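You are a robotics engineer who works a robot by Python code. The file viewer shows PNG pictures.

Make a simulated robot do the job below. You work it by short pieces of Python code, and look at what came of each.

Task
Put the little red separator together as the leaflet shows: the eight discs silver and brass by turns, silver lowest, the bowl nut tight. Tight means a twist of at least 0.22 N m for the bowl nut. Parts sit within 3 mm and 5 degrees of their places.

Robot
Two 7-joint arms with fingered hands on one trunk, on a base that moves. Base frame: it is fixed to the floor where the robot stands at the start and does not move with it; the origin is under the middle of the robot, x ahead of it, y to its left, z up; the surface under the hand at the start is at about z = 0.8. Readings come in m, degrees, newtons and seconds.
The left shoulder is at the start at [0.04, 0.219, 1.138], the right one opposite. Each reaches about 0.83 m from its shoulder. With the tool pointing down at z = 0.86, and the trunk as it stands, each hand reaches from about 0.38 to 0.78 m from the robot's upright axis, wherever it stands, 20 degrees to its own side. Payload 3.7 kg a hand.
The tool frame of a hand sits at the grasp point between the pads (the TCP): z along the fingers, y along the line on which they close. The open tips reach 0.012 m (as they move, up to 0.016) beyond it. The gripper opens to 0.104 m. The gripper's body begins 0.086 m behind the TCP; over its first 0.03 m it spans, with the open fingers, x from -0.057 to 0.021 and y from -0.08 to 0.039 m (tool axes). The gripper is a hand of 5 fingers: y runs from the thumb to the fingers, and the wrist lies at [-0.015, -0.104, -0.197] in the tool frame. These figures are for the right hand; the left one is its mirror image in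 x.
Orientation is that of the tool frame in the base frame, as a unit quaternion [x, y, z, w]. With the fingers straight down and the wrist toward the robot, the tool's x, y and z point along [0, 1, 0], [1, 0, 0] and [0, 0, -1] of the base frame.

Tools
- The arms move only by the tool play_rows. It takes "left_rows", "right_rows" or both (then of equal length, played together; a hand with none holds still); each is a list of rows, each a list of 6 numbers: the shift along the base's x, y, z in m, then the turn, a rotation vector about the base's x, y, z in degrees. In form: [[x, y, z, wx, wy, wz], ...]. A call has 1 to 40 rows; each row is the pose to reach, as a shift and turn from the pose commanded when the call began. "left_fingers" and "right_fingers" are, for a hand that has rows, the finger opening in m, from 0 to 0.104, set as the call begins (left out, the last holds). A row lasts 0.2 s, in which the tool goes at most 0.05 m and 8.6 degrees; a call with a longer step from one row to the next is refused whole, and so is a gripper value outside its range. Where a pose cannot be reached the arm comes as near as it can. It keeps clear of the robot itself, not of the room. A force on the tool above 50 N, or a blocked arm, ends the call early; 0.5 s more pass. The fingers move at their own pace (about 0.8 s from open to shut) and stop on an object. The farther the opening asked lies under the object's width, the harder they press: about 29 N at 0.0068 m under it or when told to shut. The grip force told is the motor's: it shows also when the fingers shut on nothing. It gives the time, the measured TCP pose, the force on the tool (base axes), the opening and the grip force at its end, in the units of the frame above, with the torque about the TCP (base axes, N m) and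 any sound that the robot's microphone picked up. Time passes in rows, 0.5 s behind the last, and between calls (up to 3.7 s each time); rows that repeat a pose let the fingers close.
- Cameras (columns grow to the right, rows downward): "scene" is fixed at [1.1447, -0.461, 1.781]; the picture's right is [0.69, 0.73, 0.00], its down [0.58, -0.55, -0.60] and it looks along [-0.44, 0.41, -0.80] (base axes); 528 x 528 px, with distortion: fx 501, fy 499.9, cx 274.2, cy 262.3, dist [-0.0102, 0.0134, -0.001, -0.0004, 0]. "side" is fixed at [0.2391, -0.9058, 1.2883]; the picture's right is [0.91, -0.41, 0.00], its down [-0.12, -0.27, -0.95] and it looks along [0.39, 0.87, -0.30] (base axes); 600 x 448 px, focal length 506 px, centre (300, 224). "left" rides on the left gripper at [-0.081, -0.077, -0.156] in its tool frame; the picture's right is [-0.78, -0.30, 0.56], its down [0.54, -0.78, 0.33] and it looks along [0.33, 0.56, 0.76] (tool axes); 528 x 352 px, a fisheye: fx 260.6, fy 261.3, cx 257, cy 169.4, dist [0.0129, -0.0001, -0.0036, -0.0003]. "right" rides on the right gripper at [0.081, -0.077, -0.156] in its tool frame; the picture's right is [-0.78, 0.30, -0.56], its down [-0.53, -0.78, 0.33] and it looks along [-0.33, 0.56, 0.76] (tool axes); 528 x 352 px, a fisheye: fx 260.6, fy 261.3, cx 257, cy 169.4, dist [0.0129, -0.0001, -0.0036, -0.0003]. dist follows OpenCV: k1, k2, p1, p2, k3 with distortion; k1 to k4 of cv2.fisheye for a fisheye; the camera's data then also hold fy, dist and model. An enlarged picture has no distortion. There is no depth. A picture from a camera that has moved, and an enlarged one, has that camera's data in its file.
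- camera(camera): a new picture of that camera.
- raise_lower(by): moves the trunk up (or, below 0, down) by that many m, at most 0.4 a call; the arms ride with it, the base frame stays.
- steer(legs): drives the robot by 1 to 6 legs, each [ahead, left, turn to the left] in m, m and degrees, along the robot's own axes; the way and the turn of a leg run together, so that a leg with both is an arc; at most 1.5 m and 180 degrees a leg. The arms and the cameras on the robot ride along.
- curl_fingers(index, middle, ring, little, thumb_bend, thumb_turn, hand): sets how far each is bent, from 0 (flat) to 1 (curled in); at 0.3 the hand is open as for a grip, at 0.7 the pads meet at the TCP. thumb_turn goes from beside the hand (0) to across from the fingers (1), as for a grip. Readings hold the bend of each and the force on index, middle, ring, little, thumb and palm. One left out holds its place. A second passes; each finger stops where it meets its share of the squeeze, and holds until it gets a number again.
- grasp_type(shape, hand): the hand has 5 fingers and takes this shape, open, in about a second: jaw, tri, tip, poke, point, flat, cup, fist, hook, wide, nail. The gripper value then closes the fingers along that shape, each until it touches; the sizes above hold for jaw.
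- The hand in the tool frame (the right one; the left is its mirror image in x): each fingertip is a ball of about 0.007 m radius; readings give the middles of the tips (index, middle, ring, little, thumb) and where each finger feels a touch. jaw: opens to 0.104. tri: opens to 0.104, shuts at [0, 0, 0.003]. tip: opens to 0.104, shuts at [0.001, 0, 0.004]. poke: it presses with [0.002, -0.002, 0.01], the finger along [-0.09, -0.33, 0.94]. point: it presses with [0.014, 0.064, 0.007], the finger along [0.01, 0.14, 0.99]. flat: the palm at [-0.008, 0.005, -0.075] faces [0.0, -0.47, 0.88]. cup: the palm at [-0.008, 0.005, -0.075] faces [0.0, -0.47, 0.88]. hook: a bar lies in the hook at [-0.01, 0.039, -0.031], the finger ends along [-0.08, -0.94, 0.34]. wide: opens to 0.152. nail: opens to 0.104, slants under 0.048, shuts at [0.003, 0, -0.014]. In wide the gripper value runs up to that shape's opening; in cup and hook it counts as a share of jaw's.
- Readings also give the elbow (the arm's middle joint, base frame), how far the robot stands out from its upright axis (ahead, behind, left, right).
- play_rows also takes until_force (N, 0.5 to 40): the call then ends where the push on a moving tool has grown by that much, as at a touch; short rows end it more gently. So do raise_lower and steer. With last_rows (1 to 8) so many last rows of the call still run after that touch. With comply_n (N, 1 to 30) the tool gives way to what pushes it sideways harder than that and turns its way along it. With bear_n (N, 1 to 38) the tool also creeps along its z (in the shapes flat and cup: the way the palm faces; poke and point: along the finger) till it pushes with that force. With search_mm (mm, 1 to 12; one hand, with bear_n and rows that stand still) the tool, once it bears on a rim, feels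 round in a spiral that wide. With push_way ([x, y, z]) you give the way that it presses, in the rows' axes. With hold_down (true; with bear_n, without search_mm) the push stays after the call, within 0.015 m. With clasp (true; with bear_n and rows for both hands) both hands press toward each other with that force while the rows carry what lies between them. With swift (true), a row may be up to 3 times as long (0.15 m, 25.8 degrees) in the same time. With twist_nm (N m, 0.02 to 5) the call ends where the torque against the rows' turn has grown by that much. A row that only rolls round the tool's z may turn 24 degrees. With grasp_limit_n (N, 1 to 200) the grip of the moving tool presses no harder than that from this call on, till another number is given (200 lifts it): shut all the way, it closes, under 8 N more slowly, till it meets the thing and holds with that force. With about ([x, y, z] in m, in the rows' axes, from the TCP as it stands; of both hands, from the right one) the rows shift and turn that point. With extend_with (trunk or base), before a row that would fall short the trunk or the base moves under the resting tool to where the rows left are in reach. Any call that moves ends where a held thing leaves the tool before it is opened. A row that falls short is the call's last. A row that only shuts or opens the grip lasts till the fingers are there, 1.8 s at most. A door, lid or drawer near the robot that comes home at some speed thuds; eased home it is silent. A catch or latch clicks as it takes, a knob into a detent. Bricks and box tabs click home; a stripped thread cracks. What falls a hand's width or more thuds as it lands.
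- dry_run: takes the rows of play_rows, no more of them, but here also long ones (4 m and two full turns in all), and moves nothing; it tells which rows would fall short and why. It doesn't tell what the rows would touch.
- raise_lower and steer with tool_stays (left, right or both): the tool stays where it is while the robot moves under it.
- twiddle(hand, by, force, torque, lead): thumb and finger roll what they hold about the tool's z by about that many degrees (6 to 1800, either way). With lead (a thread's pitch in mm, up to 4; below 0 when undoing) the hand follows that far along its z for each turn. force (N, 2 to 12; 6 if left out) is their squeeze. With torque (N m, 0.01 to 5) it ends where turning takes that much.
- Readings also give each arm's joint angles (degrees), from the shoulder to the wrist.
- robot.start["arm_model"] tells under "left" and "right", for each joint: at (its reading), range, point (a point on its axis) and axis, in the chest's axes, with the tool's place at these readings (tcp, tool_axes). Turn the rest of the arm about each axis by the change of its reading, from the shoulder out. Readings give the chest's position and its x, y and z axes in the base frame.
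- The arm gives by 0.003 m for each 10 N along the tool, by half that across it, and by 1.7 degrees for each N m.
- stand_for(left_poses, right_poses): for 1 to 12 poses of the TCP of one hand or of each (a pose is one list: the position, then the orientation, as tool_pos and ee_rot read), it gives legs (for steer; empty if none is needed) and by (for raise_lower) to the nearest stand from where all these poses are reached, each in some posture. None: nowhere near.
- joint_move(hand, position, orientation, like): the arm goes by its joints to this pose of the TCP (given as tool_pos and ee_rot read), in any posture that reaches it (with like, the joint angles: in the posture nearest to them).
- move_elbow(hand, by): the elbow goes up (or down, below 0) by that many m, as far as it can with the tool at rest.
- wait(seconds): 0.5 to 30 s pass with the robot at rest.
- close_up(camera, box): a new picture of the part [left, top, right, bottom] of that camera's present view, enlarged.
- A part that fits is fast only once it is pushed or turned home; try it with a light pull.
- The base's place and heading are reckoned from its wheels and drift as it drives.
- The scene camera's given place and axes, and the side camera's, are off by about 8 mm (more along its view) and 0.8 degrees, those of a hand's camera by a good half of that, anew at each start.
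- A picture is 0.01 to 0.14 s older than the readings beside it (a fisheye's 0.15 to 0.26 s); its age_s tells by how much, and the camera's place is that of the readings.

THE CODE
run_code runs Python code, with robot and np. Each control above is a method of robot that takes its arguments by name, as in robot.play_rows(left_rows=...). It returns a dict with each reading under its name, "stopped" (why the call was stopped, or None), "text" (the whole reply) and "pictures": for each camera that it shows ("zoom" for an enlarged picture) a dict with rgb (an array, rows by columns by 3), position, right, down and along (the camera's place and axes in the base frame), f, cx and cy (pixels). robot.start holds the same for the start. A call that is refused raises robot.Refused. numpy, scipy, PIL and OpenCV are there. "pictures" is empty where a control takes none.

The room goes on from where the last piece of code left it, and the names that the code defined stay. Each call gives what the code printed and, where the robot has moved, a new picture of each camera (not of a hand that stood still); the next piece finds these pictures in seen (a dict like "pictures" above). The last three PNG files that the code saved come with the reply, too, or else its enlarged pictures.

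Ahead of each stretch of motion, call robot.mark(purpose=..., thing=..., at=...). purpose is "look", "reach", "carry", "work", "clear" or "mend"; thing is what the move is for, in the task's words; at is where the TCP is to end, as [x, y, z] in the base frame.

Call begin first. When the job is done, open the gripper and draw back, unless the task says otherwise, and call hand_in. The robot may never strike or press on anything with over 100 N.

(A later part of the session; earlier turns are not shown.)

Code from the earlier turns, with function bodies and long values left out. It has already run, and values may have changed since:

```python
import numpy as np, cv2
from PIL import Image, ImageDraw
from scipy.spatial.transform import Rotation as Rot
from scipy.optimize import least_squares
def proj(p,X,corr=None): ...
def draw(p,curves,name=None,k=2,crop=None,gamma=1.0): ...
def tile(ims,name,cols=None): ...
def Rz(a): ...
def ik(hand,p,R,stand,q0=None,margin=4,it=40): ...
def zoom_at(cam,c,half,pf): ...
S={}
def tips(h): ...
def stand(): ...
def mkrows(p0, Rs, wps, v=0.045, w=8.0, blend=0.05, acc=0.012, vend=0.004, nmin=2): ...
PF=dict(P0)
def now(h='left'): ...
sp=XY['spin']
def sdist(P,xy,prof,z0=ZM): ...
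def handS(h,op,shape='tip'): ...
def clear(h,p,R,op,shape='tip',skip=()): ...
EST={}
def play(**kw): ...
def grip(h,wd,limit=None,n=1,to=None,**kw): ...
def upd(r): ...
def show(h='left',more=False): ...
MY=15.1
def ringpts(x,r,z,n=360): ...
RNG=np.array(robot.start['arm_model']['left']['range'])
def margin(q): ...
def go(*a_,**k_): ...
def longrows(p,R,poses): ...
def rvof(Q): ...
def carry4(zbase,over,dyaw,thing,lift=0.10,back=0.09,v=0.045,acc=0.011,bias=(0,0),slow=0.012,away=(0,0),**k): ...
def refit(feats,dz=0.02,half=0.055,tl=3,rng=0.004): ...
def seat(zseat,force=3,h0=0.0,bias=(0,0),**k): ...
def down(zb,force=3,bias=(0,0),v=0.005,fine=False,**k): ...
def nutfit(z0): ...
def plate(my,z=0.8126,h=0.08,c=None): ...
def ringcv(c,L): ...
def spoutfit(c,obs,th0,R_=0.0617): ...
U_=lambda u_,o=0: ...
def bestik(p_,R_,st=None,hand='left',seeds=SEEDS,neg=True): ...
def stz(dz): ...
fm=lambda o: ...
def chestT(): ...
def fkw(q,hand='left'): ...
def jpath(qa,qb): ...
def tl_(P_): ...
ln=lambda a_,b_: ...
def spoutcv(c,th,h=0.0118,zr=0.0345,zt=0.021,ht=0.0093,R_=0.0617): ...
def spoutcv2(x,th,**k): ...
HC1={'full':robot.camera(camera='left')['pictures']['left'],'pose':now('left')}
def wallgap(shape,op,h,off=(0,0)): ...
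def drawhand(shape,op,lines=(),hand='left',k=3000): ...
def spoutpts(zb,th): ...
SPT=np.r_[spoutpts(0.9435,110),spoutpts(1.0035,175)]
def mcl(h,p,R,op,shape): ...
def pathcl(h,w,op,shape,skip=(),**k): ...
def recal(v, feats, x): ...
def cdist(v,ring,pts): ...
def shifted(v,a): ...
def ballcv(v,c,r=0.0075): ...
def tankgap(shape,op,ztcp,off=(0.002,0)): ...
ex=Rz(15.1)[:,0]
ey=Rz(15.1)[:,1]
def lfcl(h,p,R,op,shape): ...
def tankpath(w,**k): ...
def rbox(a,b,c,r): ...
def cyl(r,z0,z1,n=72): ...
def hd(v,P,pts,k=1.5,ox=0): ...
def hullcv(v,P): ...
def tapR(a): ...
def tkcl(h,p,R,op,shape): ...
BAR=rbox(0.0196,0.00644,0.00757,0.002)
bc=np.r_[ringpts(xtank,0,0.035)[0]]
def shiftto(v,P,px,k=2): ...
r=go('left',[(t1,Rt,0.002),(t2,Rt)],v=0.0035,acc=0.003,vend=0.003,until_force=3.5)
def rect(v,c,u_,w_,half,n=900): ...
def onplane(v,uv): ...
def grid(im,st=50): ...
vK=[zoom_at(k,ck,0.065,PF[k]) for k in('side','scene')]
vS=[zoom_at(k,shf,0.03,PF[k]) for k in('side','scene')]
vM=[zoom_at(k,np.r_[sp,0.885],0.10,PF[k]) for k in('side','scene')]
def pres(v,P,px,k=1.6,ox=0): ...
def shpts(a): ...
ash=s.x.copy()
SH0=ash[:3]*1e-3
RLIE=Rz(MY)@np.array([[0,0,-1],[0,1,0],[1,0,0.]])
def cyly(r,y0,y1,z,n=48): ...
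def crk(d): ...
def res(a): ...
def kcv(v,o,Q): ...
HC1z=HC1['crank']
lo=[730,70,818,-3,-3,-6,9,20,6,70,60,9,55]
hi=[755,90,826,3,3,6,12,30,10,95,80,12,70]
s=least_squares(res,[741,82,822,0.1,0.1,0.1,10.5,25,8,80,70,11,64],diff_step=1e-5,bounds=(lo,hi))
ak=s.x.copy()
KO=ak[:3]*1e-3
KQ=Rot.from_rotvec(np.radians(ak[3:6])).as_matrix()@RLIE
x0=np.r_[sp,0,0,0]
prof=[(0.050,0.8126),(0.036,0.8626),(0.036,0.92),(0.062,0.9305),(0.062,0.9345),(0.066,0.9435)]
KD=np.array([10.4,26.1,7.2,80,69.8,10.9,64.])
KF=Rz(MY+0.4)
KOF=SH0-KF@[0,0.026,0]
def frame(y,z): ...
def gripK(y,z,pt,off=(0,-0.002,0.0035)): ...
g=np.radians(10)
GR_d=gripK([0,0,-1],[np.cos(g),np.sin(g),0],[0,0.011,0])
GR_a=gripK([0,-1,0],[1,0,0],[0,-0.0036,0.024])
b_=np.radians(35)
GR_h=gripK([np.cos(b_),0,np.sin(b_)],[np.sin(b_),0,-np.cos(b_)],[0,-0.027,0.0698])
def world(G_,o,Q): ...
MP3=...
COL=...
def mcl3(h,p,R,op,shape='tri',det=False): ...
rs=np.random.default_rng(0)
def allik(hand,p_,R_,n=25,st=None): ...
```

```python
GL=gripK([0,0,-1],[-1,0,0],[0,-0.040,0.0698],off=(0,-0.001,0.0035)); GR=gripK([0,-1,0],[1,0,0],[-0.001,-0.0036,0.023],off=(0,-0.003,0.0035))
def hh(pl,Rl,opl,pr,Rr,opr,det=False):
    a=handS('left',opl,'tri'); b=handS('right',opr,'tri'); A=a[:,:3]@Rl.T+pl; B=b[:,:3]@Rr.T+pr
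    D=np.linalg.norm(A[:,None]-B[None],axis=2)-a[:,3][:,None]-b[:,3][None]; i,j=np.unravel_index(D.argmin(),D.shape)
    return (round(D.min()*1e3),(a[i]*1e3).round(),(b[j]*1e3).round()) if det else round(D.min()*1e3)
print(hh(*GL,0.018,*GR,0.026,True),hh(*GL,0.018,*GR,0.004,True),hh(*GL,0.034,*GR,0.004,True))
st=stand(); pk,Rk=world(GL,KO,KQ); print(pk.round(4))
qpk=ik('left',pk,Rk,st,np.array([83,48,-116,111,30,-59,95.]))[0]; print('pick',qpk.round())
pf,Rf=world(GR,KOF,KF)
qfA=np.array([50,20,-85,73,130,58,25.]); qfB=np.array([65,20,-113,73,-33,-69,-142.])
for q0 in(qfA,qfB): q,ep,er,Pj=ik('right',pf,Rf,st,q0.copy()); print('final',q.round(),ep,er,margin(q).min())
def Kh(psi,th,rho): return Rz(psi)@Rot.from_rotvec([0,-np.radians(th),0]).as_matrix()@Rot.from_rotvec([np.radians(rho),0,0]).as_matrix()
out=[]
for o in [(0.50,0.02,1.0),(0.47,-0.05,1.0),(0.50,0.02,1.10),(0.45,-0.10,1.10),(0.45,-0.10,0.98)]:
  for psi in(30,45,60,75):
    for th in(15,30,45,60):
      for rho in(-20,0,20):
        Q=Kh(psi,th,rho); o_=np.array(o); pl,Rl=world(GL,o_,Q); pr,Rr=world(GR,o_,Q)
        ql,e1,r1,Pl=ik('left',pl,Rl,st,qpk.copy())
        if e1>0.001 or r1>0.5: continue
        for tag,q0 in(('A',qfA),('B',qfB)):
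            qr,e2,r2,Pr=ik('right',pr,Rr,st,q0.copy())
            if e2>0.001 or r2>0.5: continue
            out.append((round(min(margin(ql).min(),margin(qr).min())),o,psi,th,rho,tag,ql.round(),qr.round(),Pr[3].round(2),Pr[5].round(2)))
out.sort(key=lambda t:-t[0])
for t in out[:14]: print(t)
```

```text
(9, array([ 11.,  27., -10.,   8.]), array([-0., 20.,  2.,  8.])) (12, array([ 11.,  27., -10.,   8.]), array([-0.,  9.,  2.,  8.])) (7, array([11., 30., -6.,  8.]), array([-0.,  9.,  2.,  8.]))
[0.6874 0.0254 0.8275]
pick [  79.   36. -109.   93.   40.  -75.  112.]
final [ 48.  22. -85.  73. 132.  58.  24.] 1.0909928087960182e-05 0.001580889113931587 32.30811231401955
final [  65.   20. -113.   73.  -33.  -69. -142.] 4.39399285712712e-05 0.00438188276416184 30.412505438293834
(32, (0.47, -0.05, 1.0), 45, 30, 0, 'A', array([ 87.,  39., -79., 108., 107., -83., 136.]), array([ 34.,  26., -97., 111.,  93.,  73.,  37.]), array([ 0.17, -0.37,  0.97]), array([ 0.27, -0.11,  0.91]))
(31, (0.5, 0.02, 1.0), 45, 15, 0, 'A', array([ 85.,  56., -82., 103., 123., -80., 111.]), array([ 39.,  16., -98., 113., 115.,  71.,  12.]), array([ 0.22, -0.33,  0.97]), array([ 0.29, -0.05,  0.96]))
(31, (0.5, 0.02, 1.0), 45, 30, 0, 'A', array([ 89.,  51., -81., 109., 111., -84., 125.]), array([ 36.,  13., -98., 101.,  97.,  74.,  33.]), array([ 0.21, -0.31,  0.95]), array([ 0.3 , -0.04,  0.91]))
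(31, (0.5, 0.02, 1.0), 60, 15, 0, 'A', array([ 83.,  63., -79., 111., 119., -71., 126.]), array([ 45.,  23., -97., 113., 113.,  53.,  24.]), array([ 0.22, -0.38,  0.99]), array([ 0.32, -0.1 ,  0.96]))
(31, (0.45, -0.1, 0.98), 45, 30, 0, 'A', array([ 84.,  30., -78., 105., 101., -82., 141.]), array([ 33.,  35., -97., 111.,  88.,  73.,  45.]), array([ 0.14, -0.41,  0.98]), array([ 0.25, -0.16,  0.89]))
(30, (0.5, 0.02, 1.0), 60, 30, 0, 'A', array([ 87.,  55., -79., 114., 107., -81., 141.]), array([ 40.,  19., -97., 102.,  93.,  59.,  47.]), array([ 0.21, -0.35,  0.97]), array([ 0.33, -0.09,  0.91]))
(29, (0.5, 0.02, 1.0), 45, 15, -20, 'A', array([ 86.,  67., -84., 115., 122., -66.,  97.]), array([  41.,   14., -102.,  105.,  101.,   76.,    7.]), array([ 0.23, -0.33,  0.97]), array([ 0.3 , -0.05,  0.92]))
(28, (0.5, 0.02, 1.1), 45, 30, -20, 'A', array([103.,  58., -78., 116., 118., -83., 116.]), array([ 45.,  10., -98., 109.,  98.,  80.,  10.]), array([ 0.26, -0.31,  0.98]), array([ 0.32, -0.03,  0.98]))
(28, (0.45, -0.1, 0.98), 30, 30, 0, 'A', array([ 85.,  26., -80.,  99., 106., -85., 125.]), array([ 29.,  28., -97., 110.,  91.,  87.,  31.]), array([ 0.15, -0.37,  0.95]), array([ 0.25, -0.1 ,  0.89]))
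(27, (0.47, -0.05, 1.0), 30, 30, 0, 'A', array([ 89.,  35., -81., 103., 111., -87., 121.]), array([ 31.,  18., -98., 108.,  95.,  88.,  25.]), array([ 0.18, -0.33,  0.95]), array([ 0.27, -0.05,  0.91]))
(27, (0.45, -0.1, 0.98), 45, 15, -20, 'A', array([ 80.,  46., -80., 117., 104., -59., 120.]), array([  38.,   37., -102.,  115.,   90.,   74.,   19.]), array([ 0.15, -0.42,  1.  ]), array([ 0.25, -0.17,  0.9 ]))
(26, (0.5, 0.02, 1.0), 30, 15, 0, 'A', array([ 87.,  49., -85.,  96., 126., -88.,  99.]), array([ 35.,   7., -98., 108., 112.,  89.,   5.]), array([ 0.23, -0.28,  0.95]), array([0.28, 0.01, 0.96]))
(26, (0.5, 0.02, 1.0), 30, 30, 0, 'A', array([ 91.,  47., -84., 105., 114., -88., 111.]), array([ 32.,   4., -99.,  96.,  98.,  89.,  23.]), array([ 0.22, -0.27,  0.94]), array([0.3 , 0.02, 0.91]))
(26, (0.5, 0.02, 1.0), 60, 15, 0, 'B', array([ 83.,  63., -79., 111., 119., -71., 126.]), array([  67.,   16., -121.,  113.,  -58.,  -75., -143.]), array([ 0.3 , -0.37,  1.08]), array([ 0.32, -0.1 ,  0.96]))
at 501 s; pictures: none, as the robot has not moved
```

```python
for ln in(0,8,12,16):
    l_=np.radians(ln); G_=gripK([0,0,-1],[-np.cos(l_),-np.sin(l_),0],[-0.0005,-0.039,0.0698],off=(0,-0.001,0.0035)); p_,R_=world(G_,KO,KQ)
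    print(ln,p_.round(4),[mcl3('left',p_+[0,0,dz],R_,0.04)[0][:2] for dz in(0,0.05,0.15)],hh(*G_,0.018,*GR,0.026),hh(*G_,0.034,*GR,0.004),clear('left',p_,R_,0.04,'tri')[:1])
l_=np.radians(12); GL=gripK([0,0,-1],[-np.cos(l_),-np.sin(l_),0],[-0.0005,-0.039,0.0698],off=(0,-0.001,0.0035))
pk,Rk=world(GL,KO,KQ); qpk=ik('left',pk,Rk,st,qpk.copy())[0]; print(qpk.round())
out=[]
for o in [(0.53,0.0,1.03),(0.52,-0.03,1.05),(0.53,0.03,1.0),(0.50,0.0,1.03)]:
  for psi in(45,55,65,75):
    for th in(0,10,20,30):
      for rho in(-15,0,15):
        Q=Kh(psi,th,rho); o_=np.array(o); pl,Rl=world(GL,o_,Q); pr,Rr=world(GR,o_,Q)
        ql,e1,r1,Pl=ik('left',pl,Rl,st,qpk.copy())
        if e1>0.001 or r1>0.5: continue
        qr,e2,r2,Pr=ik('right',pr,Rr,st,qfB.copy())
        if e2>0.001 or r2>0.5: continue
        out.append((round(min(margin(ql).min(),margin(qr).min())),o,psi,th,rho,ql.round(),qr.round(),Pr[3].round(2),Pr[5].round(2),min(mcl3('left',pl,Rl,0.02)[0]),min(mcl3('right',pr,Rr,0.02)[0])))
out.sort(key=lambda t:-t[0])
for t in out[:10]: print(t)
```

```text
0 [0.6871 0.0264 0.827 ] [[39.0, 3.0], [42.0, 49.0], [26.0, 100.0]] 8 6 [('mat', 4)]
8 [0.687  0.0269 0.8269] [[62.0, 27.0], [66.0, 66.0], [48.0, 100.0]] 7 5 [('mat', 3)]
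12 [0.6869 0.0271 0.8269] [[74.0, 39.0], [78.0, 75.0], [60.0, 100.0]] 7 4 [('mat', 2)]
16 [0.6868 0.0273 0.8268] [[86.0, 51.0], [91.0, 84.0], [72.0, 100.0]] 6 3 [('mat', 2)]
[  76.   43. -108.   99.   32.  -66.  120.]
(32, (0.53, 0.03, 1.0), 55, 20, 15, array([ 87.,  57., -83., 103., 116., -78., 140.]), array([  64.,   13., -115.,  109.,  -51.,  -70., -134.]), array([ 0.3 , -0.35,  1.07]), array([ 0.34, -0.08,  0.96]), 116.0, 92.0)
(32, (0.53, 0.03, 1.0), 65, 10, 15, array([ 82.,  65., -82., 105., 122., -68., 140.]), array([  72.,   18., -115.,  112.,  -43.,  -55., -138.]), array([ 0.3 , -0.38,  1.11]), array([ 0.36, -0.12,  1.  ]), 123.0, 83.0)
(31, (0.53, 0.03, 1.0), 45, 20, 15, array([ 88.,  53., -84.,  99., 119., -82., 130.]), array([  61.,    9., -114.,  108.,  -47.,  -83., -141.]), array([ 0.31, -0.33,  1.05]), array([ 0.32, -0.05,  0.96]), 116.0, 94.0)
(30, (0.53, 0.03, 1.0), 45, 30, 15, array([ 90.,  50., -84., 103., 110., -85., 139.]), array([  57.,    7., -115.,  101.,  -58.,  -85., -130.]), array([ 0.3 , -0.31,  1.03]), array([ 0.33, -0.04,  0.93]), 102.0, 59.0)
(30, (0.53, 0.03, 1.0), 75, 0, 15, array([ 77.,  73., -82., 110., 129., -56., 137.]), array([  81.,   20., -116.,  112.,  -35.,  -38., -142.]), array([ 0.31, -0.4 ,  1.15]), array([ 0.39, -0.14,  1.03]), 133.0, 75.0)
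(29, (0.53, 0.0, 1.03), 45, 20, 15, array([ 91.,  48., -82.,  96., 120., -84., 134.]), array([  65.,   14., -113.,  115.,  -45.,  -82., -142.]), array([ 0.3 , -0.36,  1.07]), array([ 0.32, -0.08,  0.99]), 96.0, 87.0)
(29, (0.53, 0.0, 1.03), 55, 20, 0, array([ 90.,  59., -81., 111., 112., -70., 138.]), array([  68.,   16., -118.,  111.,  -57.,  -78., -141.]), array([ 0.3 , -0.37,  1.09]), array([ 0.34, -0.1 ,  0.97]), 108.0, 80.0)
(28, (0.53, 0.0, 1.03), 55, 20, 15, array([ 89.,  52., -81., 101., 117., -80., 144.]), array([  68.,   19., -114.,  115.,  -48.,  -68., -135.]), array([ 0.29, -0.38,  1.09]), array([ 0.34, -0.11,  0.99]), 95.0, 74.0)
(28, (0.53, 0.0, 1.03), 65, 10, 0, array([ 86.,  66., -80., 115., 116., -60., 140.]), array([  76.,   21., -119.,  115.,  -52.,  -61., -141.]), array([ 0.3 , -0.4 ,  1.13]), array([ 0.36, -0.14,  1.  ]), 112.0, 71.0)
(28, (0.53, 0.03, 1.0), 55, 20, 0, array([ 88.,  64., -84., 113., 112., -68., 132.]), array([  64.,   10., -119.,  104.,  -58.,  -79., -140.]), array([ 0.31, -0.34,  1.06]), array([ 0.34, -0.07,  0.94]), 131.0, 70.0)
at 501 s; pictures: none, as the robot has not moved
```

```python
l_=np.radians(9); GL=gripK([0,0,-1],[-np.cos(l_),-np.sin(l_),0],[-0.0003,-0.039,0.0698],off=(0,-0.0015,0.0035))
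pk,Rk=world(GL,KO,KQ)
p,R=now('left')
w=[(p+[0,0.002,0.04],R,0.025),(np.array([0.68,-0.01,1.235]),R,0.08),(pk+[0,0.025,0.14],Rk,0.08),(pk+[0,0,0.04],Rk,0.02),(pk,Rk)]
rows=mkrows(p,R,w,acc=0.012,vend=0.002)
TAPP=np.r_[BAR@Rz(105.1).T+np.r_[bc[:2],1.2135]][::7]
out=[]
for r_ in rows:
    q_=p+r_[:3]; R_=Rot.from_rotvec(np.radians(r_[3:])).as_matrix()@R; o=handS('left',0.04,'tri'); P=o[:,:3]@R_.T+q_
    out.append((min(mcl3('left',q_,R_,0.04)[0][:2]),round((np.linalg.norm(P[:,None]-TAPP[None],axis=2).min(1)-o[:,3]).min()*1e3)))
print(out); assert min(a for a,b in out)>10 and min(b for a,b in out)>5
robot.mark(purpose='clear',thing='tap',at=p.tolist())
grip('left',0.040,limit=200,n=1)
robot.mark(purpose='reach',thing='crank',at=pk.tolist())
go('left',w,check=True,acc=0.012,vend=0.002,tail=1)
print(S['left_fingertips'])
vs=[zoom_at(k,pk,0.05,PF[k]) for k in('side','scene','left')]
T_=tips('left')[[0,1,4]]
tile([draw(v,kcv(v,KO,KQ)+[ballcv(v,c_,0.007) for c_ in T_],k=1.1,gamma=0.7) for v in vs],'a.png')
ct=np.r_[bc[:2],1.2135]
vB=[zoom_at(k,ct-[0,0,0.005],0.03,PF[k]) for k in('side','scene')]
tile([draw(v,[hullcv(v,BAR@Rz(105.1).T+ct)],k=1.5,gamma=0.6) for v in vB],'b.png')
```

```text
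[(24.0, 14), (42.0, 21), (53.0, 25), (48.0, 42), (48.0, 78), (64.0, 112), (82.0, 139), (99.0, 126), (95.0, 108), (67.0, 101), (53.0, 108), (61.0, 124), (69.0, 144), (78.0, 163), (76.0, 182), (55.0, 202), (38.0, 218), (31.0, 227), (30.0, 229)]
t 502.5 stop None left pos [ 0.6696 -0.192   1.2171] F [0.2, 0.7, -0.1] Fmean [0.16, 0.29, 0.2] M [0.05, 0.01, -0.01] w 0.0404 g 0.1 ff [0.1, 0.1, 0.0, 0.1, 0.1, 0.0] q [117, -4, -97, 48, 79, -99, 82] 
  tips [-0.0079, 0.0267, 0.0037] [0.0089, 0.0279, 0.0037] [0.0, -0.0275, 0.0025]
go n=20 err [ 1.9  1.8 -0.4] [ 0.2  0.1 -0.2] | t 507.3 stop None left pos [0.6893 0.0289 0.8267] F [-0.3, 0.9, -0.1] Fmean None M [0.04, -0.01, -0.03] w 0.0402 g 0.0 ff [0.0, 0.0, 0.0, 0.1, 0.0, 0.0] q [81, 41, -113, 98, 36, -67, 120] 
[[-0.0079, 0.0267, 0.0037], [0.0089, 0.0279, 0.0037], [0.0251, -0.006, -0.0545], [0.0374, -0.0074, -0.0614], [0.0, -0.0275, 0.0025]]
at 507 s; pictures: scene, left, side, a.png, b.png
```

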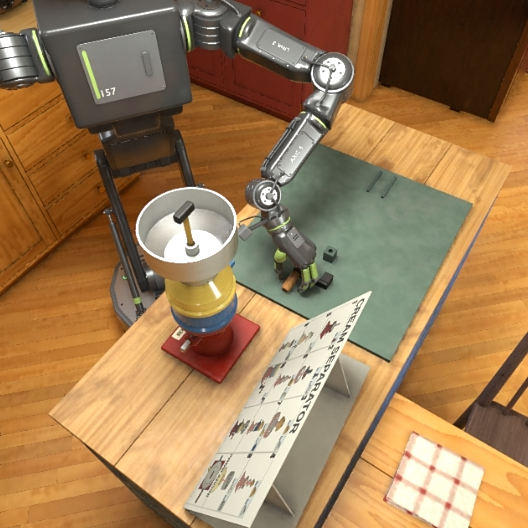

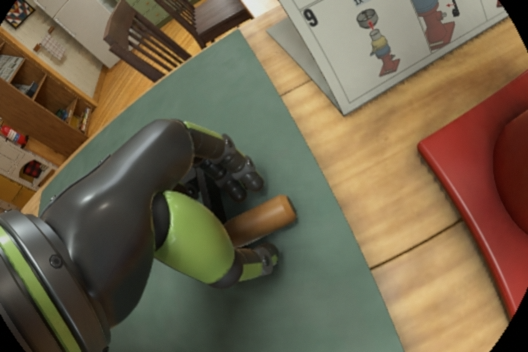

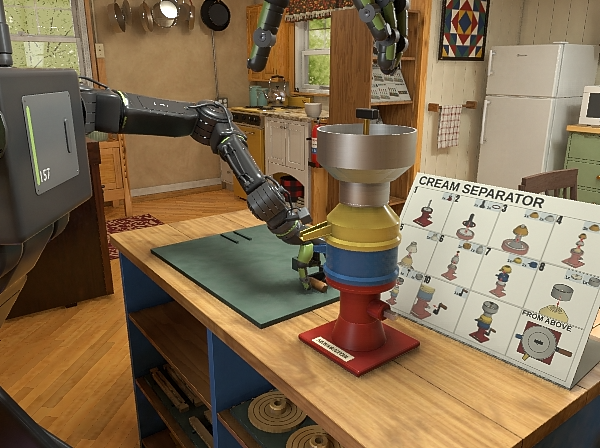

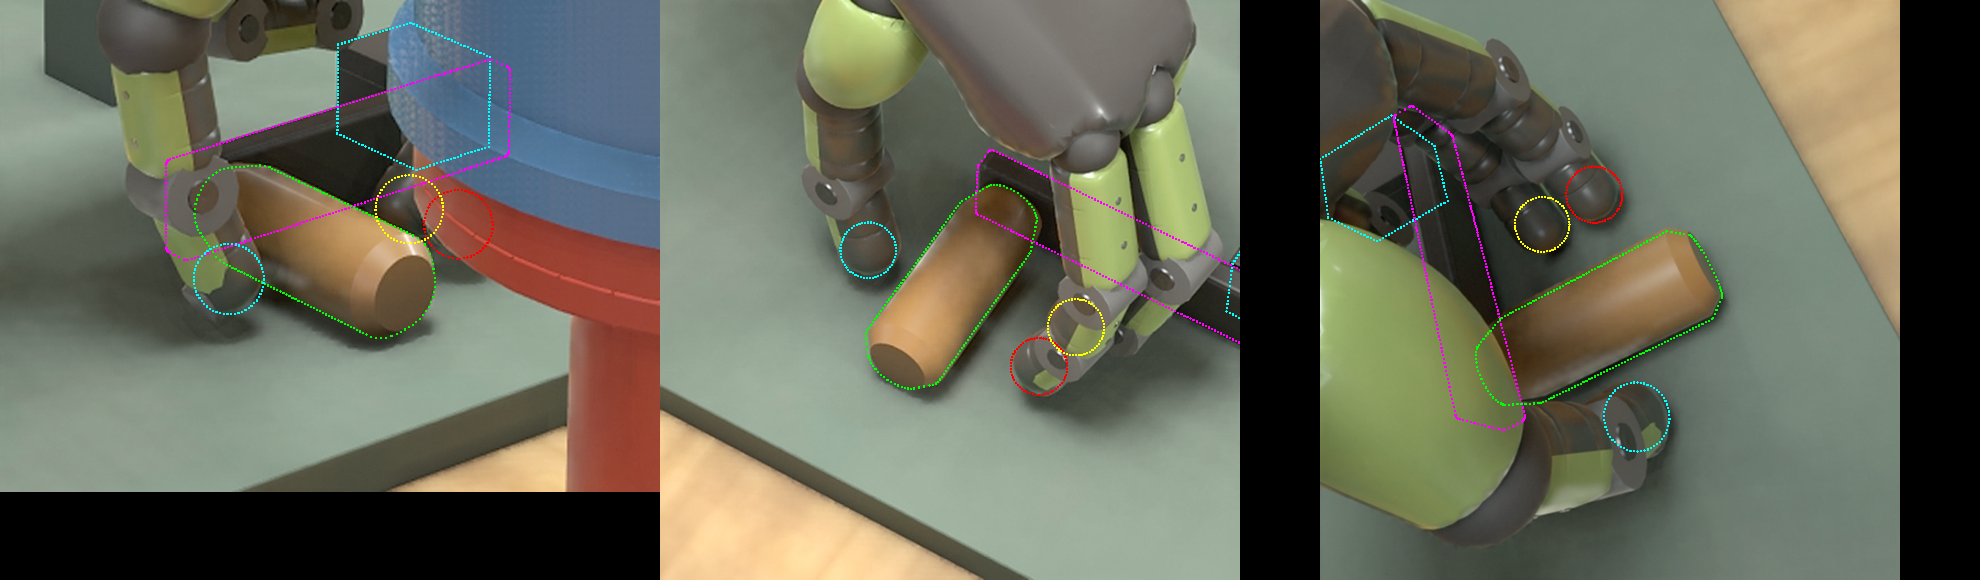

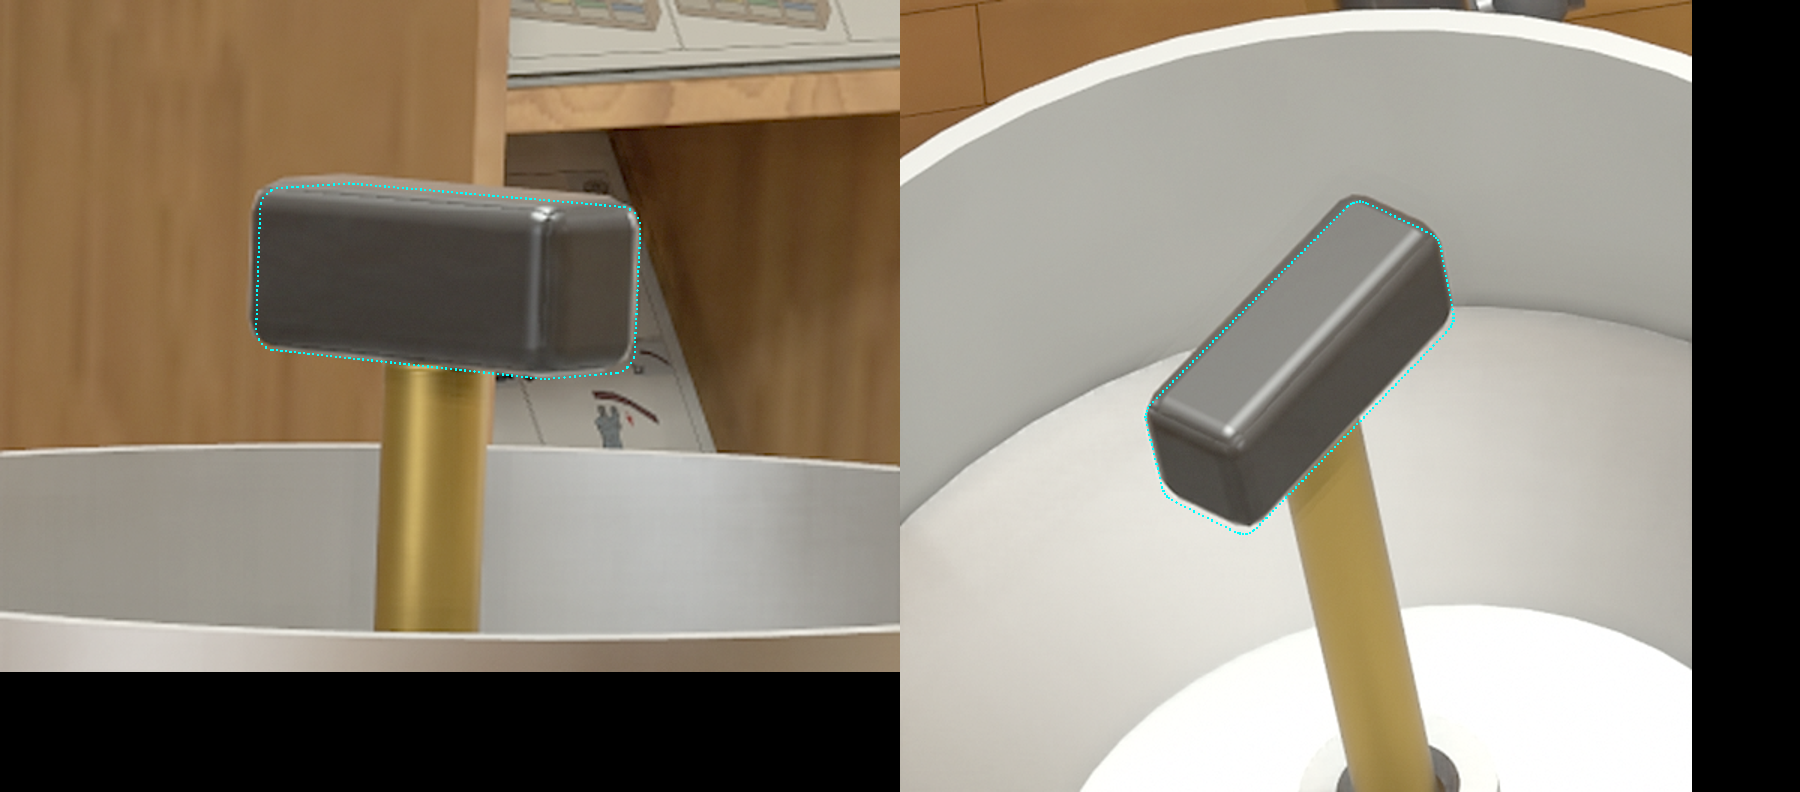

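```python
robot.mark(purpose='reach',thing='crank',at=pk.tolist())
grip('left',0.002,limit=18,n=6,to=now('left')[0]+[-0.001,-0.001,0])
print(S['left_fingertips'])
vs=[zoom_at(k,pk,0.05,PF[k]) for k in('side','scene','left')]
tile([draw(v,kcv(v,KO,KQ),k=1.1,gamma=0.7) for v in vs],'a.png')
```

```text
t 509.0 stop None left pos [0.6875 0.0272 0.8274] F [0.6, -0.6, 0.5] Fmean [0.06, 0.09, 0.17] M [-0.01, -0.02, -0.01] w 0.0176 g 17.4 ff [7.5, 7.0, 0.0, 0.0, 14.4, 0.1] q [81, 41, -113, 99, 36, -67, 120] touch [[-0.0069, 0.01, 0.0054], [0.0091, 0.0092, 0.0029], None, None, [-0.0001, -0.0104, 0.0041]]
  tips [-0.0093, 0.015, 0.0045] [0.0091, 0.0155, 0.0024] [0.0003, -0.0148, 0.003]
[[-0.0093, 0.015, 0.0045], [0.0091, 0.0155, 0.0024], [0.0246, -0.0078, -0.0572], [0.0356, -0.0081, -0.065], [0.0003, -0.0148, 0.003]]
(hand, q)
at 509 s; pictures: scene, left, side, a.png
```

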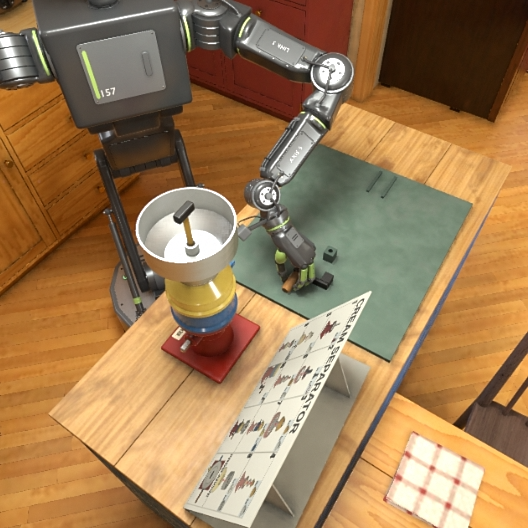

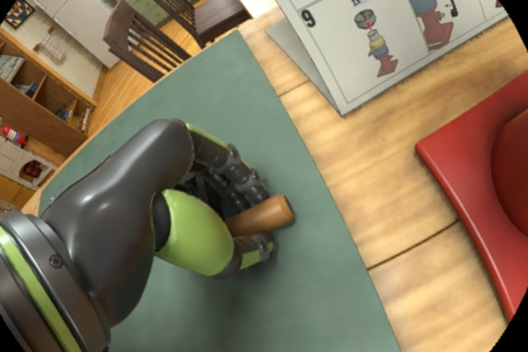

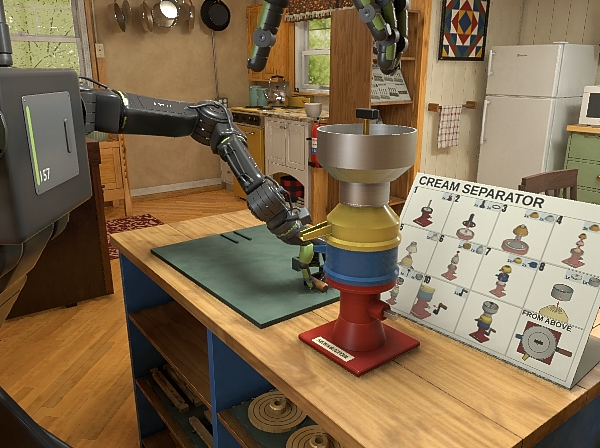

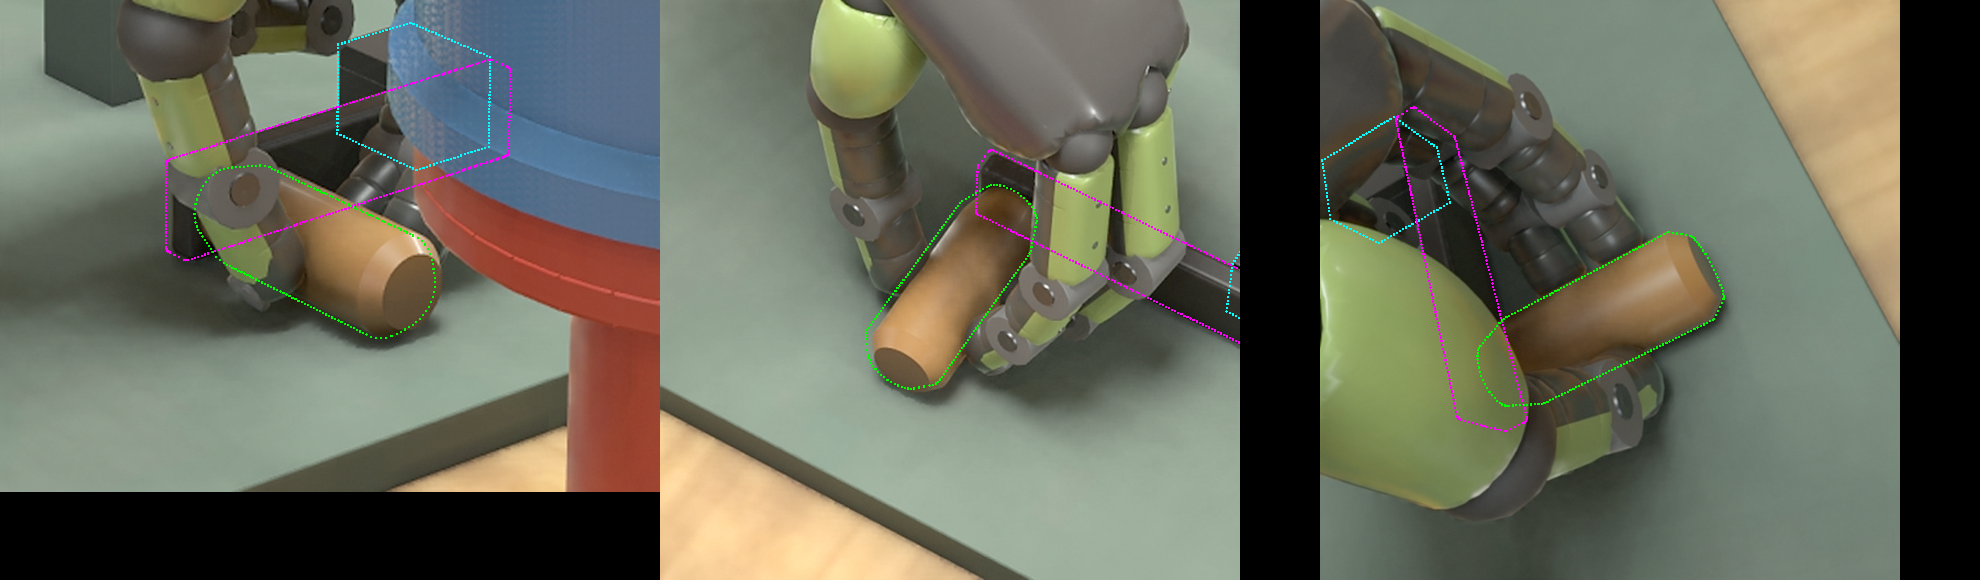

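```python
p,R=now('left'); KO1=KO+ex*0.0007
KL=(R.T@(KO1-p),R.T@KQ)       # crank frame in the left tool frame
def crank_from(h,K): p,R=now(h); return p+R@K[0],R@K[1]
def tool_for(K,o,Q): R_=Q@K[1].T; return o-R_@K[0],R_
oH=np.array([0.53,0.02,1.01]); QH=Kh(58,15,12)
pr,Rr=world(GR,oH,QH); st=stand(); q0=np.array(S['right_joint angles'])
for back,side in((0.07,0),(0.07,0.10),(0.06,0.2)):
    pp=pr-Rr[:,2]*back+np.array([0,-side,0])
    for nm,qs in(('B',qfB),('A',qfA)):
        q1,e,r_,Pj=ik('right',pp,Rr,st,qs.copy())
        path=[fkw(q0+(q1-q0)*s_,'right') for s_ in np.linspace(0,1,21)]; P_=np.array([a for a,_ in path]); d_=P_[-1]-P_[0]; d_/=np.linalg.norm(d_)
        print(nm,pp.round(3),q1.round(),round(e,4),'dev',np.linalg.norm(np.cross(P_-P_[0],d_),axis=1).max().round(3),'len',np.linalg.norm(np.diff(P_,axis=0),axis=1).sum().round(2),[min(mcl3('right',a,b,0.104)[0][:2]) for a,b in path][::2])
```

```text
B [ 0.498 -0.052  1.011] [  68.   28. -120.  119.  -56.  -66. -134.] 0.0 dev 0.114 len 0.63 [312.0, 221.0, 122.0, 31.0, -21.0, -21.0, 9.0, -0.0, 29.0, 47.0, 67.0]
A [ 0.498 -0.052  1.011] [ 44.  34. -93. 119. 120.  46.  31.] 0.0 dev 0.17 len 0.73 [312.0, 193.0, 129.0, 120.0, 65.0, 77.0, 93.0, 81.0, 66.0, 36.0, 67.0]
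B [ 0.498 -0.152  1.011] [  72.   45. -122.  118.  -69.  -55. -119.] 0.0 dev 0.108 len 0.55 [312.0, 242.0, 169.0, 99.0, 46.0, 18.0, -16.0, -15.0, -5.0, -3.0, 9.0]
A [ 0.498 -0.152  1.011] [ 44.  50. -88. 118. 107.  35.  52.] 0.0001 dev 0.16 len 0.62 [312.0, 205.0, 135.0, 129.0, 114.0, 102.0, 62.0, 59.0, 52.0, 38.0, 9.0]
B [ 0.504 -0.243  1.014] [  75.   57. -122.  112.  -85.  -46.  -98.] 0.0 dev 0.11 len 0.49 [312.0, 254.0, 203.0, 158.0, 122.0, 97.0, 63.0, 36.0, 25.0, 35.0, 58.0]
A [ 0.504 -0.243  1.014] [ 44.  60. -82. 112.  84.  28.  82.] 0.0 dev 0.14 len 0.51 [312.0, 220.0, 149.0, 118.0, 106.0, 72.0, 58.0, 76.0, 49.0, 54.0, 58.0]
at 509 s; pictures: none, as the robot has not moved
```

```python
print(EST if not hasattr(EST,'shape') else EST.shape); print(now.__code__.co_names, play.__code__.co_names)
pl0,Rl0=now('left'); pr0,Rr0=now('right')
plH,RlH=tool_for(KL,oH,QH); pre=pr-Rr[:,2]*0.075
def slerp(Ra,Rb,t): return Rot.from_rotvec(Rot.from_matrix(Rb@Ra.T).as_rotvec()*t).as_matrix()@Ra
print(np.degrees(Rot.from_matrix(Rr@Rr0.T).magnitude()),np.degrees(Rot.from_matrix(RlH@Rl0.T).magnitude()))
wR=[(np.array([0.43,-0.28,1.09]),slerp(Rr0,Rr,0.7),0.12),(pre-Rr[:,2]*0.06+[0,0,0.01],Rr,0.06),(pre,Rr)]
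wL=[(pl0+[0,0.004,0.05],Rl0,0.03),(np.array([0.60,0.07,0.98]),slerp(Rl0,RlH,0.45),0.07),(plH,RlH)]
rowsR=mkrows(pr0,Rr0,wR,acc=0.010,vend=0.003); rowsL=mkrows(pl0,Rl0,wL,acc=0.008,v=0.03,w=6.5,vend=0.002); print(len(rowsR),len(rowsL))
def poses(p,R,rows): return [(p+np.array(r_[:3]),Rot.from_rotvec(np.radians(r_[3:])).as_matrix()@R) for r_ in rows]
for h,p_,R_,rows in(('right',pr0,Rr0,rowsR),('left',pl0,Rl0,rowsL)):
    q=np.array(S[h+'_joint angles']); L=[]
    for a,b in poses(p_,R_,rows):
        q,e,r_,Pj=ik(h,a,b,st,q.copy()); L.append((q.round().tolist(),round(e*1e3),min(mcl3(h,a,b,0.04)[0][:2])))
    for l in L[::2]+L[-1:]: print(h,l)
    print(robot.dry_run(**{h+'_rows':[list(map(float,r_)) for r_ in rows]})['text'][:600])
```

```text
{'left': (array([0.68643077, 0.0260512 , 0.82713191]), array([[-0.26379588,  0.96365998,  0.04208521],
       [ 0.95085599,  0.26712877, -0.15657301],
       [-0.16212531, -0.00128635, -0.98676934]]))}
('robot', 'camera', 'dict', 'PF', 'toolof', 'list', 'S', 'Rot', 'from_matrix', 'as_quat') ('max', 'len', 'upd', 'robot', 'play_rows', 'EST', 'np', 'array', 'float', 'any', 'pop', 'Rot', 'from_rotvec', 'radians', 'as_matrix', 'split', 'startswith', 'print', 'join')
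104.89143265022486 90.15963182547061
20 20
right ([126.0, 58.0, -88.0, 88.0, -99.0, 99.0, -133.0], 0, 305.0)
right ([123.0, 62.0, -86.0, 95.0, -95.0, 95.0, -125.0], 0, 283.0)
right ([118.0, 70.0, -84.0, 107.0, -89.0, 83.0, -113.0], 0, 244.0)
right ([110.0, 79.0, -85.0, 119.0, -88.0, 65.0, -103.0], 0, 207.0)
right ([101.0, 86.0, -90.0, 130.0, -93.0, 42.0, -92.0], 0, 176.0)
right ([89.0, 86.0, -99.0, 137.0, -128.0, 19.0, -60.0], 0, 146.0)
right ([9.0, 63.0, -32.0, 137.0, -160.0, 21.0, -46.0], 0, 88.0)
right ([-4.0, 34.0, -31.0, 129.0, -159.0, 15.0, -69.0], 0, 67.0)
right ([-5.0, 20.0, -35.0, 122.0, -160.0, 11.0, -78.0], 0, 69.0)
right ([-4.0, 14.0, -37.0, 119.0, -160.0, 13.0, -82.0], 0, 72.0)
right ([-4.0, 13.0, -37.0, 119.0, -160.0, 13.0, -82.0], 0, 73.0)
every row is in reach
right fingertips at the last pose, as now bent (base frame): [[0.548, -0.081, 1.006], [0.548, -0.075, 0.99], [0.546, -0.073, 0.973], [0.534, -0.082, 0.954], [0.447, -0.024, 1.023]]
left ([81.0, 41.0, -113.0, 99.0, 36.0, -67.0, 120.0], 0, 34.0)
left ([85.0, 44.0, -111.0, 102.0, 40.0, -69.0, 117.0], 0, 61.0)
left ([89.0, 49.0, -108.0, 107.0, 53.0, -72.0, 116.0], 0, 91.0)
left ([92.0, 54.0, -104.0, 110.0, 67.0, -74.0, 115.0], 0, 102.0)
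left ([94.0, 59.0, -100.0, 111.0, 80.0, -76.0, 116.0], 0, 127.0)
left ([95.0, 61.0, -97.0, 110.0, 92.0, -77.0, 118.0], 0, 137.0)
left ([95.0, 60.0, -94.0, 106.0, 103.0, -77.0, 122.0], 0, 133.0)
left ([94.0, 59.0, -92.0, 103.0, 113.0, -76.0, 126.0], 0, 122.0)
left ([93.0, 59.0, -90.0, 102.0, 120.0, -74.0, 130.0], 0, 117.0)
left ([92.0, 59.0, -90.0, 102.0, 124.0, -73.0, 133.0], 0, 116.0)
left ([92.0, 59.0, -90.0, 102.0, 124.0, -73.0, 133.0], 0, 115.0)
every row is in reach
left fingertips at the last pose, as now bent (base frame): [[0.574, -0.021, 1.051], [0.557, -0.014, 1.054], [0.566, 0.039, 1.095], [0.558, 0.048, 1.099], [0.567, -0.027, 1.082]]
at 509 s; pictures: scene, side
```

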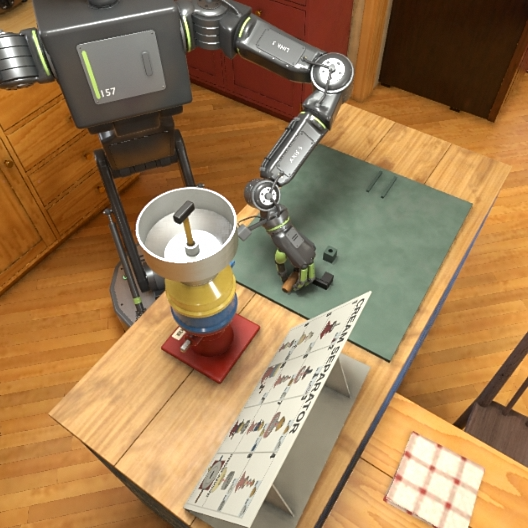

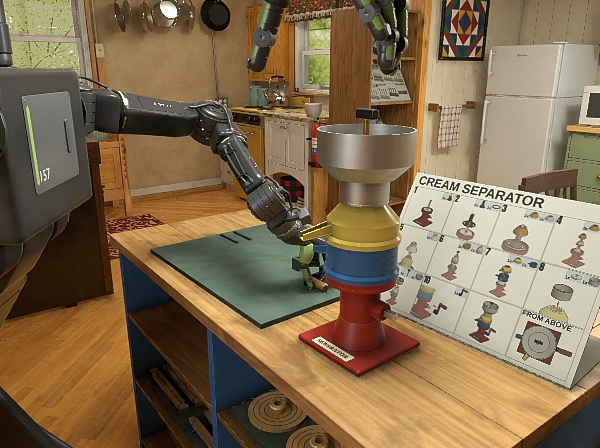

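```python
for pp in ([0.45,-0.26,1.04],[0.44,-0.20,1.04],[0.42,-0.22,1.02],[0.43,-0.14,1.03],[0.46,-0.30,1.03]):
  for dy in(0,-15):
    pp=np.array(pp); Rw=Rz(dy)@Rr
    q1,e,r_,Pj=ik('right',pp,Rw,st,np.array([70,45,-120,125,-65,-55,-120.]))
    path=[fkw(q0+(q1-q0)*s_,'right') for s_ in np.linspace(0,1,21)]; P_=np.array([a for a,_ in path]); d_=P_[-1]-P_[0]; d_/=np.linalg.norm(d_)
    q=q1.copy(); ms=[]
    for a,b in poses(pp,Rw,mkrows(pp,Rw,[(pre-Rr[:,2]*0.04,Rr,0.04),(pre,Rr)])): q,e2,_,_=ik('right',a,b,st,q.copy()); ms.append(margin(q).min())
    print(pp,dy,q1.round(),round(e,4),Pj[3].round(2),Pj[5].round(2),'dev',np.linalg.norm(np.cross(P_-P_[0],d_),axis=1).max().round(3),'clear',min(min(mcl3('right',a,b,0.104)[0][:2]) for a,b in path),'then',q.round(),round(min(ms)))
```

```text
[ 0.45 -0.26  1.04] 0 [  79.   68. -125.  121.  -91.  -44.  -97.] 0.0 [ 0.07 -0.51  1.17] [ 0.26 -0.37  1.  ] dev 0.123 clear 69.0 then [  64.   31. -116.  119.  -58.  -62. -136.] 20
[ 0.45 -0.26  1.04] -15 [  73.   65. -123.  129.  -69.  -59. -122.] 0.0 [ 0.09 -0.51  1.15] [ 0.24 -0.31  1.  ] dev 0.106 clear 40.0 then [  66.   30. -118.  119.  -58.  -63. -135.] 15
[ 0.44 -0.2   1.04] 0 [  75.   62. -125.  128.  -79.  -50. -114.] 0.0 [ 0.11 -0.51  1.15] [ 0.25 -0.31  1.  ] dev 0.122 clear 12.0 then [  65.   30. -117.  119.  -58.  -63. -136.] 16
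[ 0.44 -0.2   1.04] -15 [  67.   56. -122.  134.  -64.  -69. -134.] 0.0 [ 0.13 -0.5   1.12] [ 0.23 -0.25  1.  ] dev 0.116 clear 23.0 then [  65.   30. -118.  119.  -58.  -63. -135.] 10
[ 0.42 -0.22  1.02] 0 [  73.   66. -127.  126.  -88.  -51. -108.] 0.0 [ 0.08 -0.51  1.15] [ 0.23 -0.33  0.98] dev 0.138 clear 40.0 then [  64.   31. -116.  119.  -58.  -62. -136.] 18
[ 0.42 -0.22  1.02] -15 [  65.   61. -125.  132.  -71.  -68. -129.] 0.0 [ 0.1  -0.5   1.13] [ 0.21 -0.27  0.98] dev 0.129 clear 3.0 then [  65.   30. -118.  119.  -58.  -63. -135.] 12
[ 0.43 -0.14  1.03] 0 [  69.   52. -125.  132.  -71.  -59. -128.] 0.0001 [ 0.15 -0.49  1.12] [ 0.24 -0.25  0.99] dev 0.13 clear -4.0 then [  65.   30. -117.  119.  -58.  -63. -135.] 13
[ 0.43 -0.14  1.03] -15 [  60.   44. -121.  135.  -62.  -79. -144.] 0.0 [ 0.18 -0.47  1.08] [ 0.22 -0.19  0.99] dev 0.131 clear 6.0 then [  65.   30. -118.  119.  -58.  -63. -135.] 10
[ 0.46 -0.3   1.03] 0 [  79.   70. -125.  114. -100.  -44.  -84.] 0.0001 [ 0.07 -0.52  1.17] [ 0.27 -0.41  0.99] dev 0.128 clear 102.0 then [  63.   31. -115.  119.  -58.  -61. -137.] 22
[ 0.46 -0.3   1.03] -15 [  74.   68. -123.  123.  -74.  -54. -112.] 0.0 [ 0.07 -0.51  1.16] [ 0.25 -0.35  0.99] dev 0.104 clear 66.0 then [  65.   30. -118.  119.  -58.  -63. -135.] 20
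at 509 s; pictures: none, as the robot has not moved
```

```python
pp=np.array([0.46,-0.30,1.03]); Rw=Rz(-5)@Rr
q1,e,r_,Pj=ik('right',pp,Rw,st,np.array([79,70,-125,114,-100,-44,-84.])); print(q1.round())
robot.mark(purpose='reach',thing='crank',at=pr.tolist())
upd(robot.grasp_type(shape='tri',hand='right'))
r=robot.joint_move(hand='right',position=pp.tolist(),orientation=Rot.from_matrix(Rw).as_quat().tolist(),like=q1.tolist()); upd(r); EST.pop('right',None)
print(r['stopped']); now('right'); show('right'); now('left'); show('left'); print(S['chest position'])
```

```text
[  77.   70. -123.  117.  -90.  -46.  -94.]
Traceback (most recent call last):
  File "code236", line 5, in <module>
    r=robot.joint_move(hand='right',position=pp.tolist(),orientation=Rot.from_matrix(Rw).as_quat().tolist(),like=q1.tolist()); upd(r); EST.pop('right',None)
Refused: it found no way there; nothing moved
at 510 s; pictures: scene, side
```

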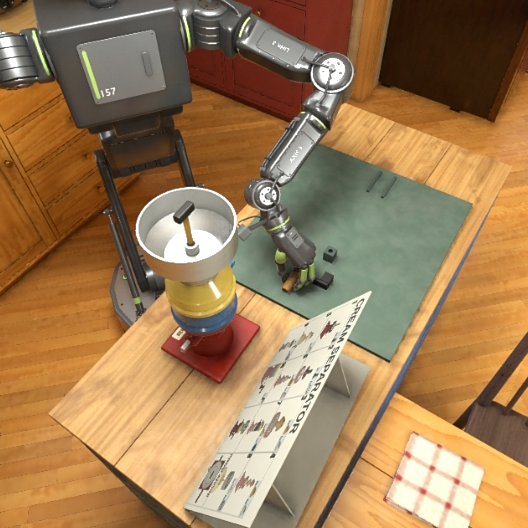

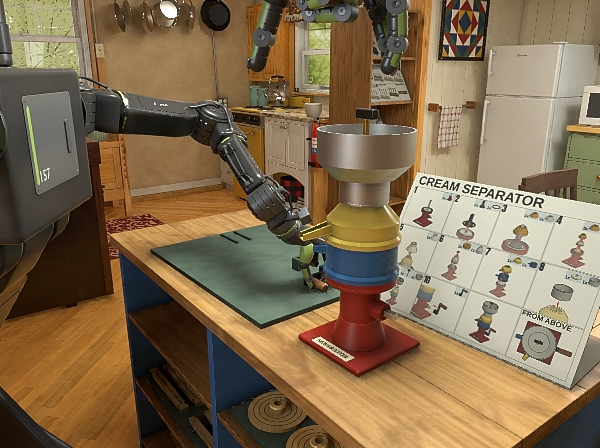

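```python
now('right'); q0=np.array(S['right_joint angles']); print(q0,S['right_shape'])
path=[fkw(q0+(q1-q0)*s_,'right') for s_ in np.linspace(0,1,11)]; print(np.array([a for a,_ in path]).round(3))
print(fkw(q1,'right')[0], pp)
p_,R_=now('right')
print(robot.dry_run(right_rows=longrows(p_,R_,[(pp,Rw)]))['text'][:700])
```

```text
[ 127.    57.2  -87.8   87.8  -99.8   99.7 -134. ] tri
[[ 0.434 -0.503  1.291]
 [ 0.482 -0.491  1.245]
 [ 0.52  -0.47   1.199]
 [ 0.546 -0.442  1.155]
 [ 0.561 -0.409  1.115]
 [ 0.563 -0.376  1.082]
 [ 0.556 -0.345  1.057]
 [ 0.54  -0.319  1.04 ]
 [ 0.518 -0.302  1.031]
 [ 0.491 -0.296  1.028]
 [ 0.46  -0.3    1.029]]
[ 0.45972078 -0.29976448  1.02879257] [ 0.46 -0.3   1.03]
every row is in reach
right fingertips at the last pose, as now bent (base frame): [[0.509, -0.33, 1.029], [0.51, -0.324, 1.012], [0.424, -0.326, 0.995], [0.419, -0.325, 0.984], [0.414, -0.264, 1.043]]
at 510 s; pictures: scene, side
```

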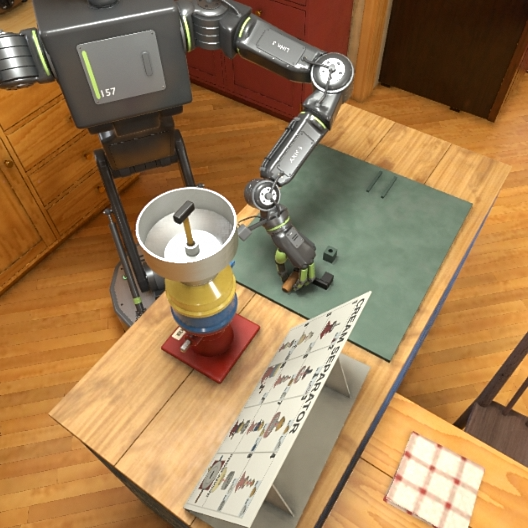

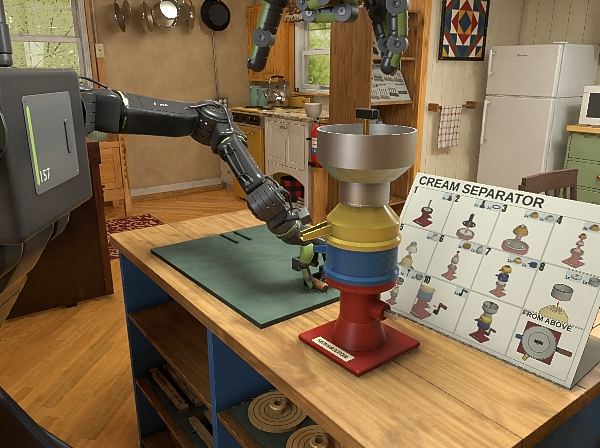

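```python
pf,Rf=world(GR,KOF,KF); pi_=pf-ey*0.04
def seq(first):
    return first+[(pre,Rr),(pr,Rr),(pr-Rr[:,2]*0.04,Rr),(np.array([0.49,-0.17,0.95]),slerp(Rr,Rf,0.5)),(np.array([0.58,-0.32,0.92]),Rf),(pi_,Rf),(pf,Rf),(pf-ex*0.08,Rf)]
for nm,first in(('direct',[(wR[0][0],wR[0][1]),(wR[1][0],wR[1][1])]),('via',[(pp,Rw)]),('jpath',[(a+(p_-path[0][0]),b) for a,b in path[1:]])):
    r=robot.dry_run(right_rows=longrows(p_,R_,seq(first))); print(nm,r['text'][:500]); print([k for k in r.keys()])
```

```text
direct right hand would fall short: row 8, 9, 10 (row 8: the arm would meet the robot's body; short by 0.11 m and 0.0 degrees; another posture of the arm reaches the last pose; with extend_with the robot looks for a place from which the rows are in reach)
right fingertips at the last pose, as now bent (base frame): [[0.628, -0.36, 0.921], [0.63, -0.36, 0.903], [0.558, -0.311, 0.887], [0.553, -0.311, 0.876], [0.596, -0.247, 0.912]]
['stopped', 'text', 'right hand would fall short', 'right fingertips at the last pose, as now bent (base frame)', 'pictures']
via every row is in reach
right fingertips at the last pose, as now bent (base frame): [[0.628, -0.36, 0.921], [0.63, -0.36, 0.903], [0.558, -0.311, 0.887], [0.553, -0.311, 0.876], [0.596, -0.247, 0.912]]
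['stopped', 'text', 'every row is in reach', 'right fingertips at the last pose, as now bent (base frame)', 'pictures']
jpath every row is in reach
right fingertips at the last pose, as now bent (base frame): [[0.628, -0.36, 0.921], [0.63, -0.36, 0.903], [0.558, -0.311, 0.887], [0.553, -0.311, 0.876], [0.596, -0.247, 0.912]]
['stopped', 'text', 'every row is in reach', 'right fingertips at the last pose, as now bent (base frame)', 'pictures']
at 510 s; pictures: scene, side
```

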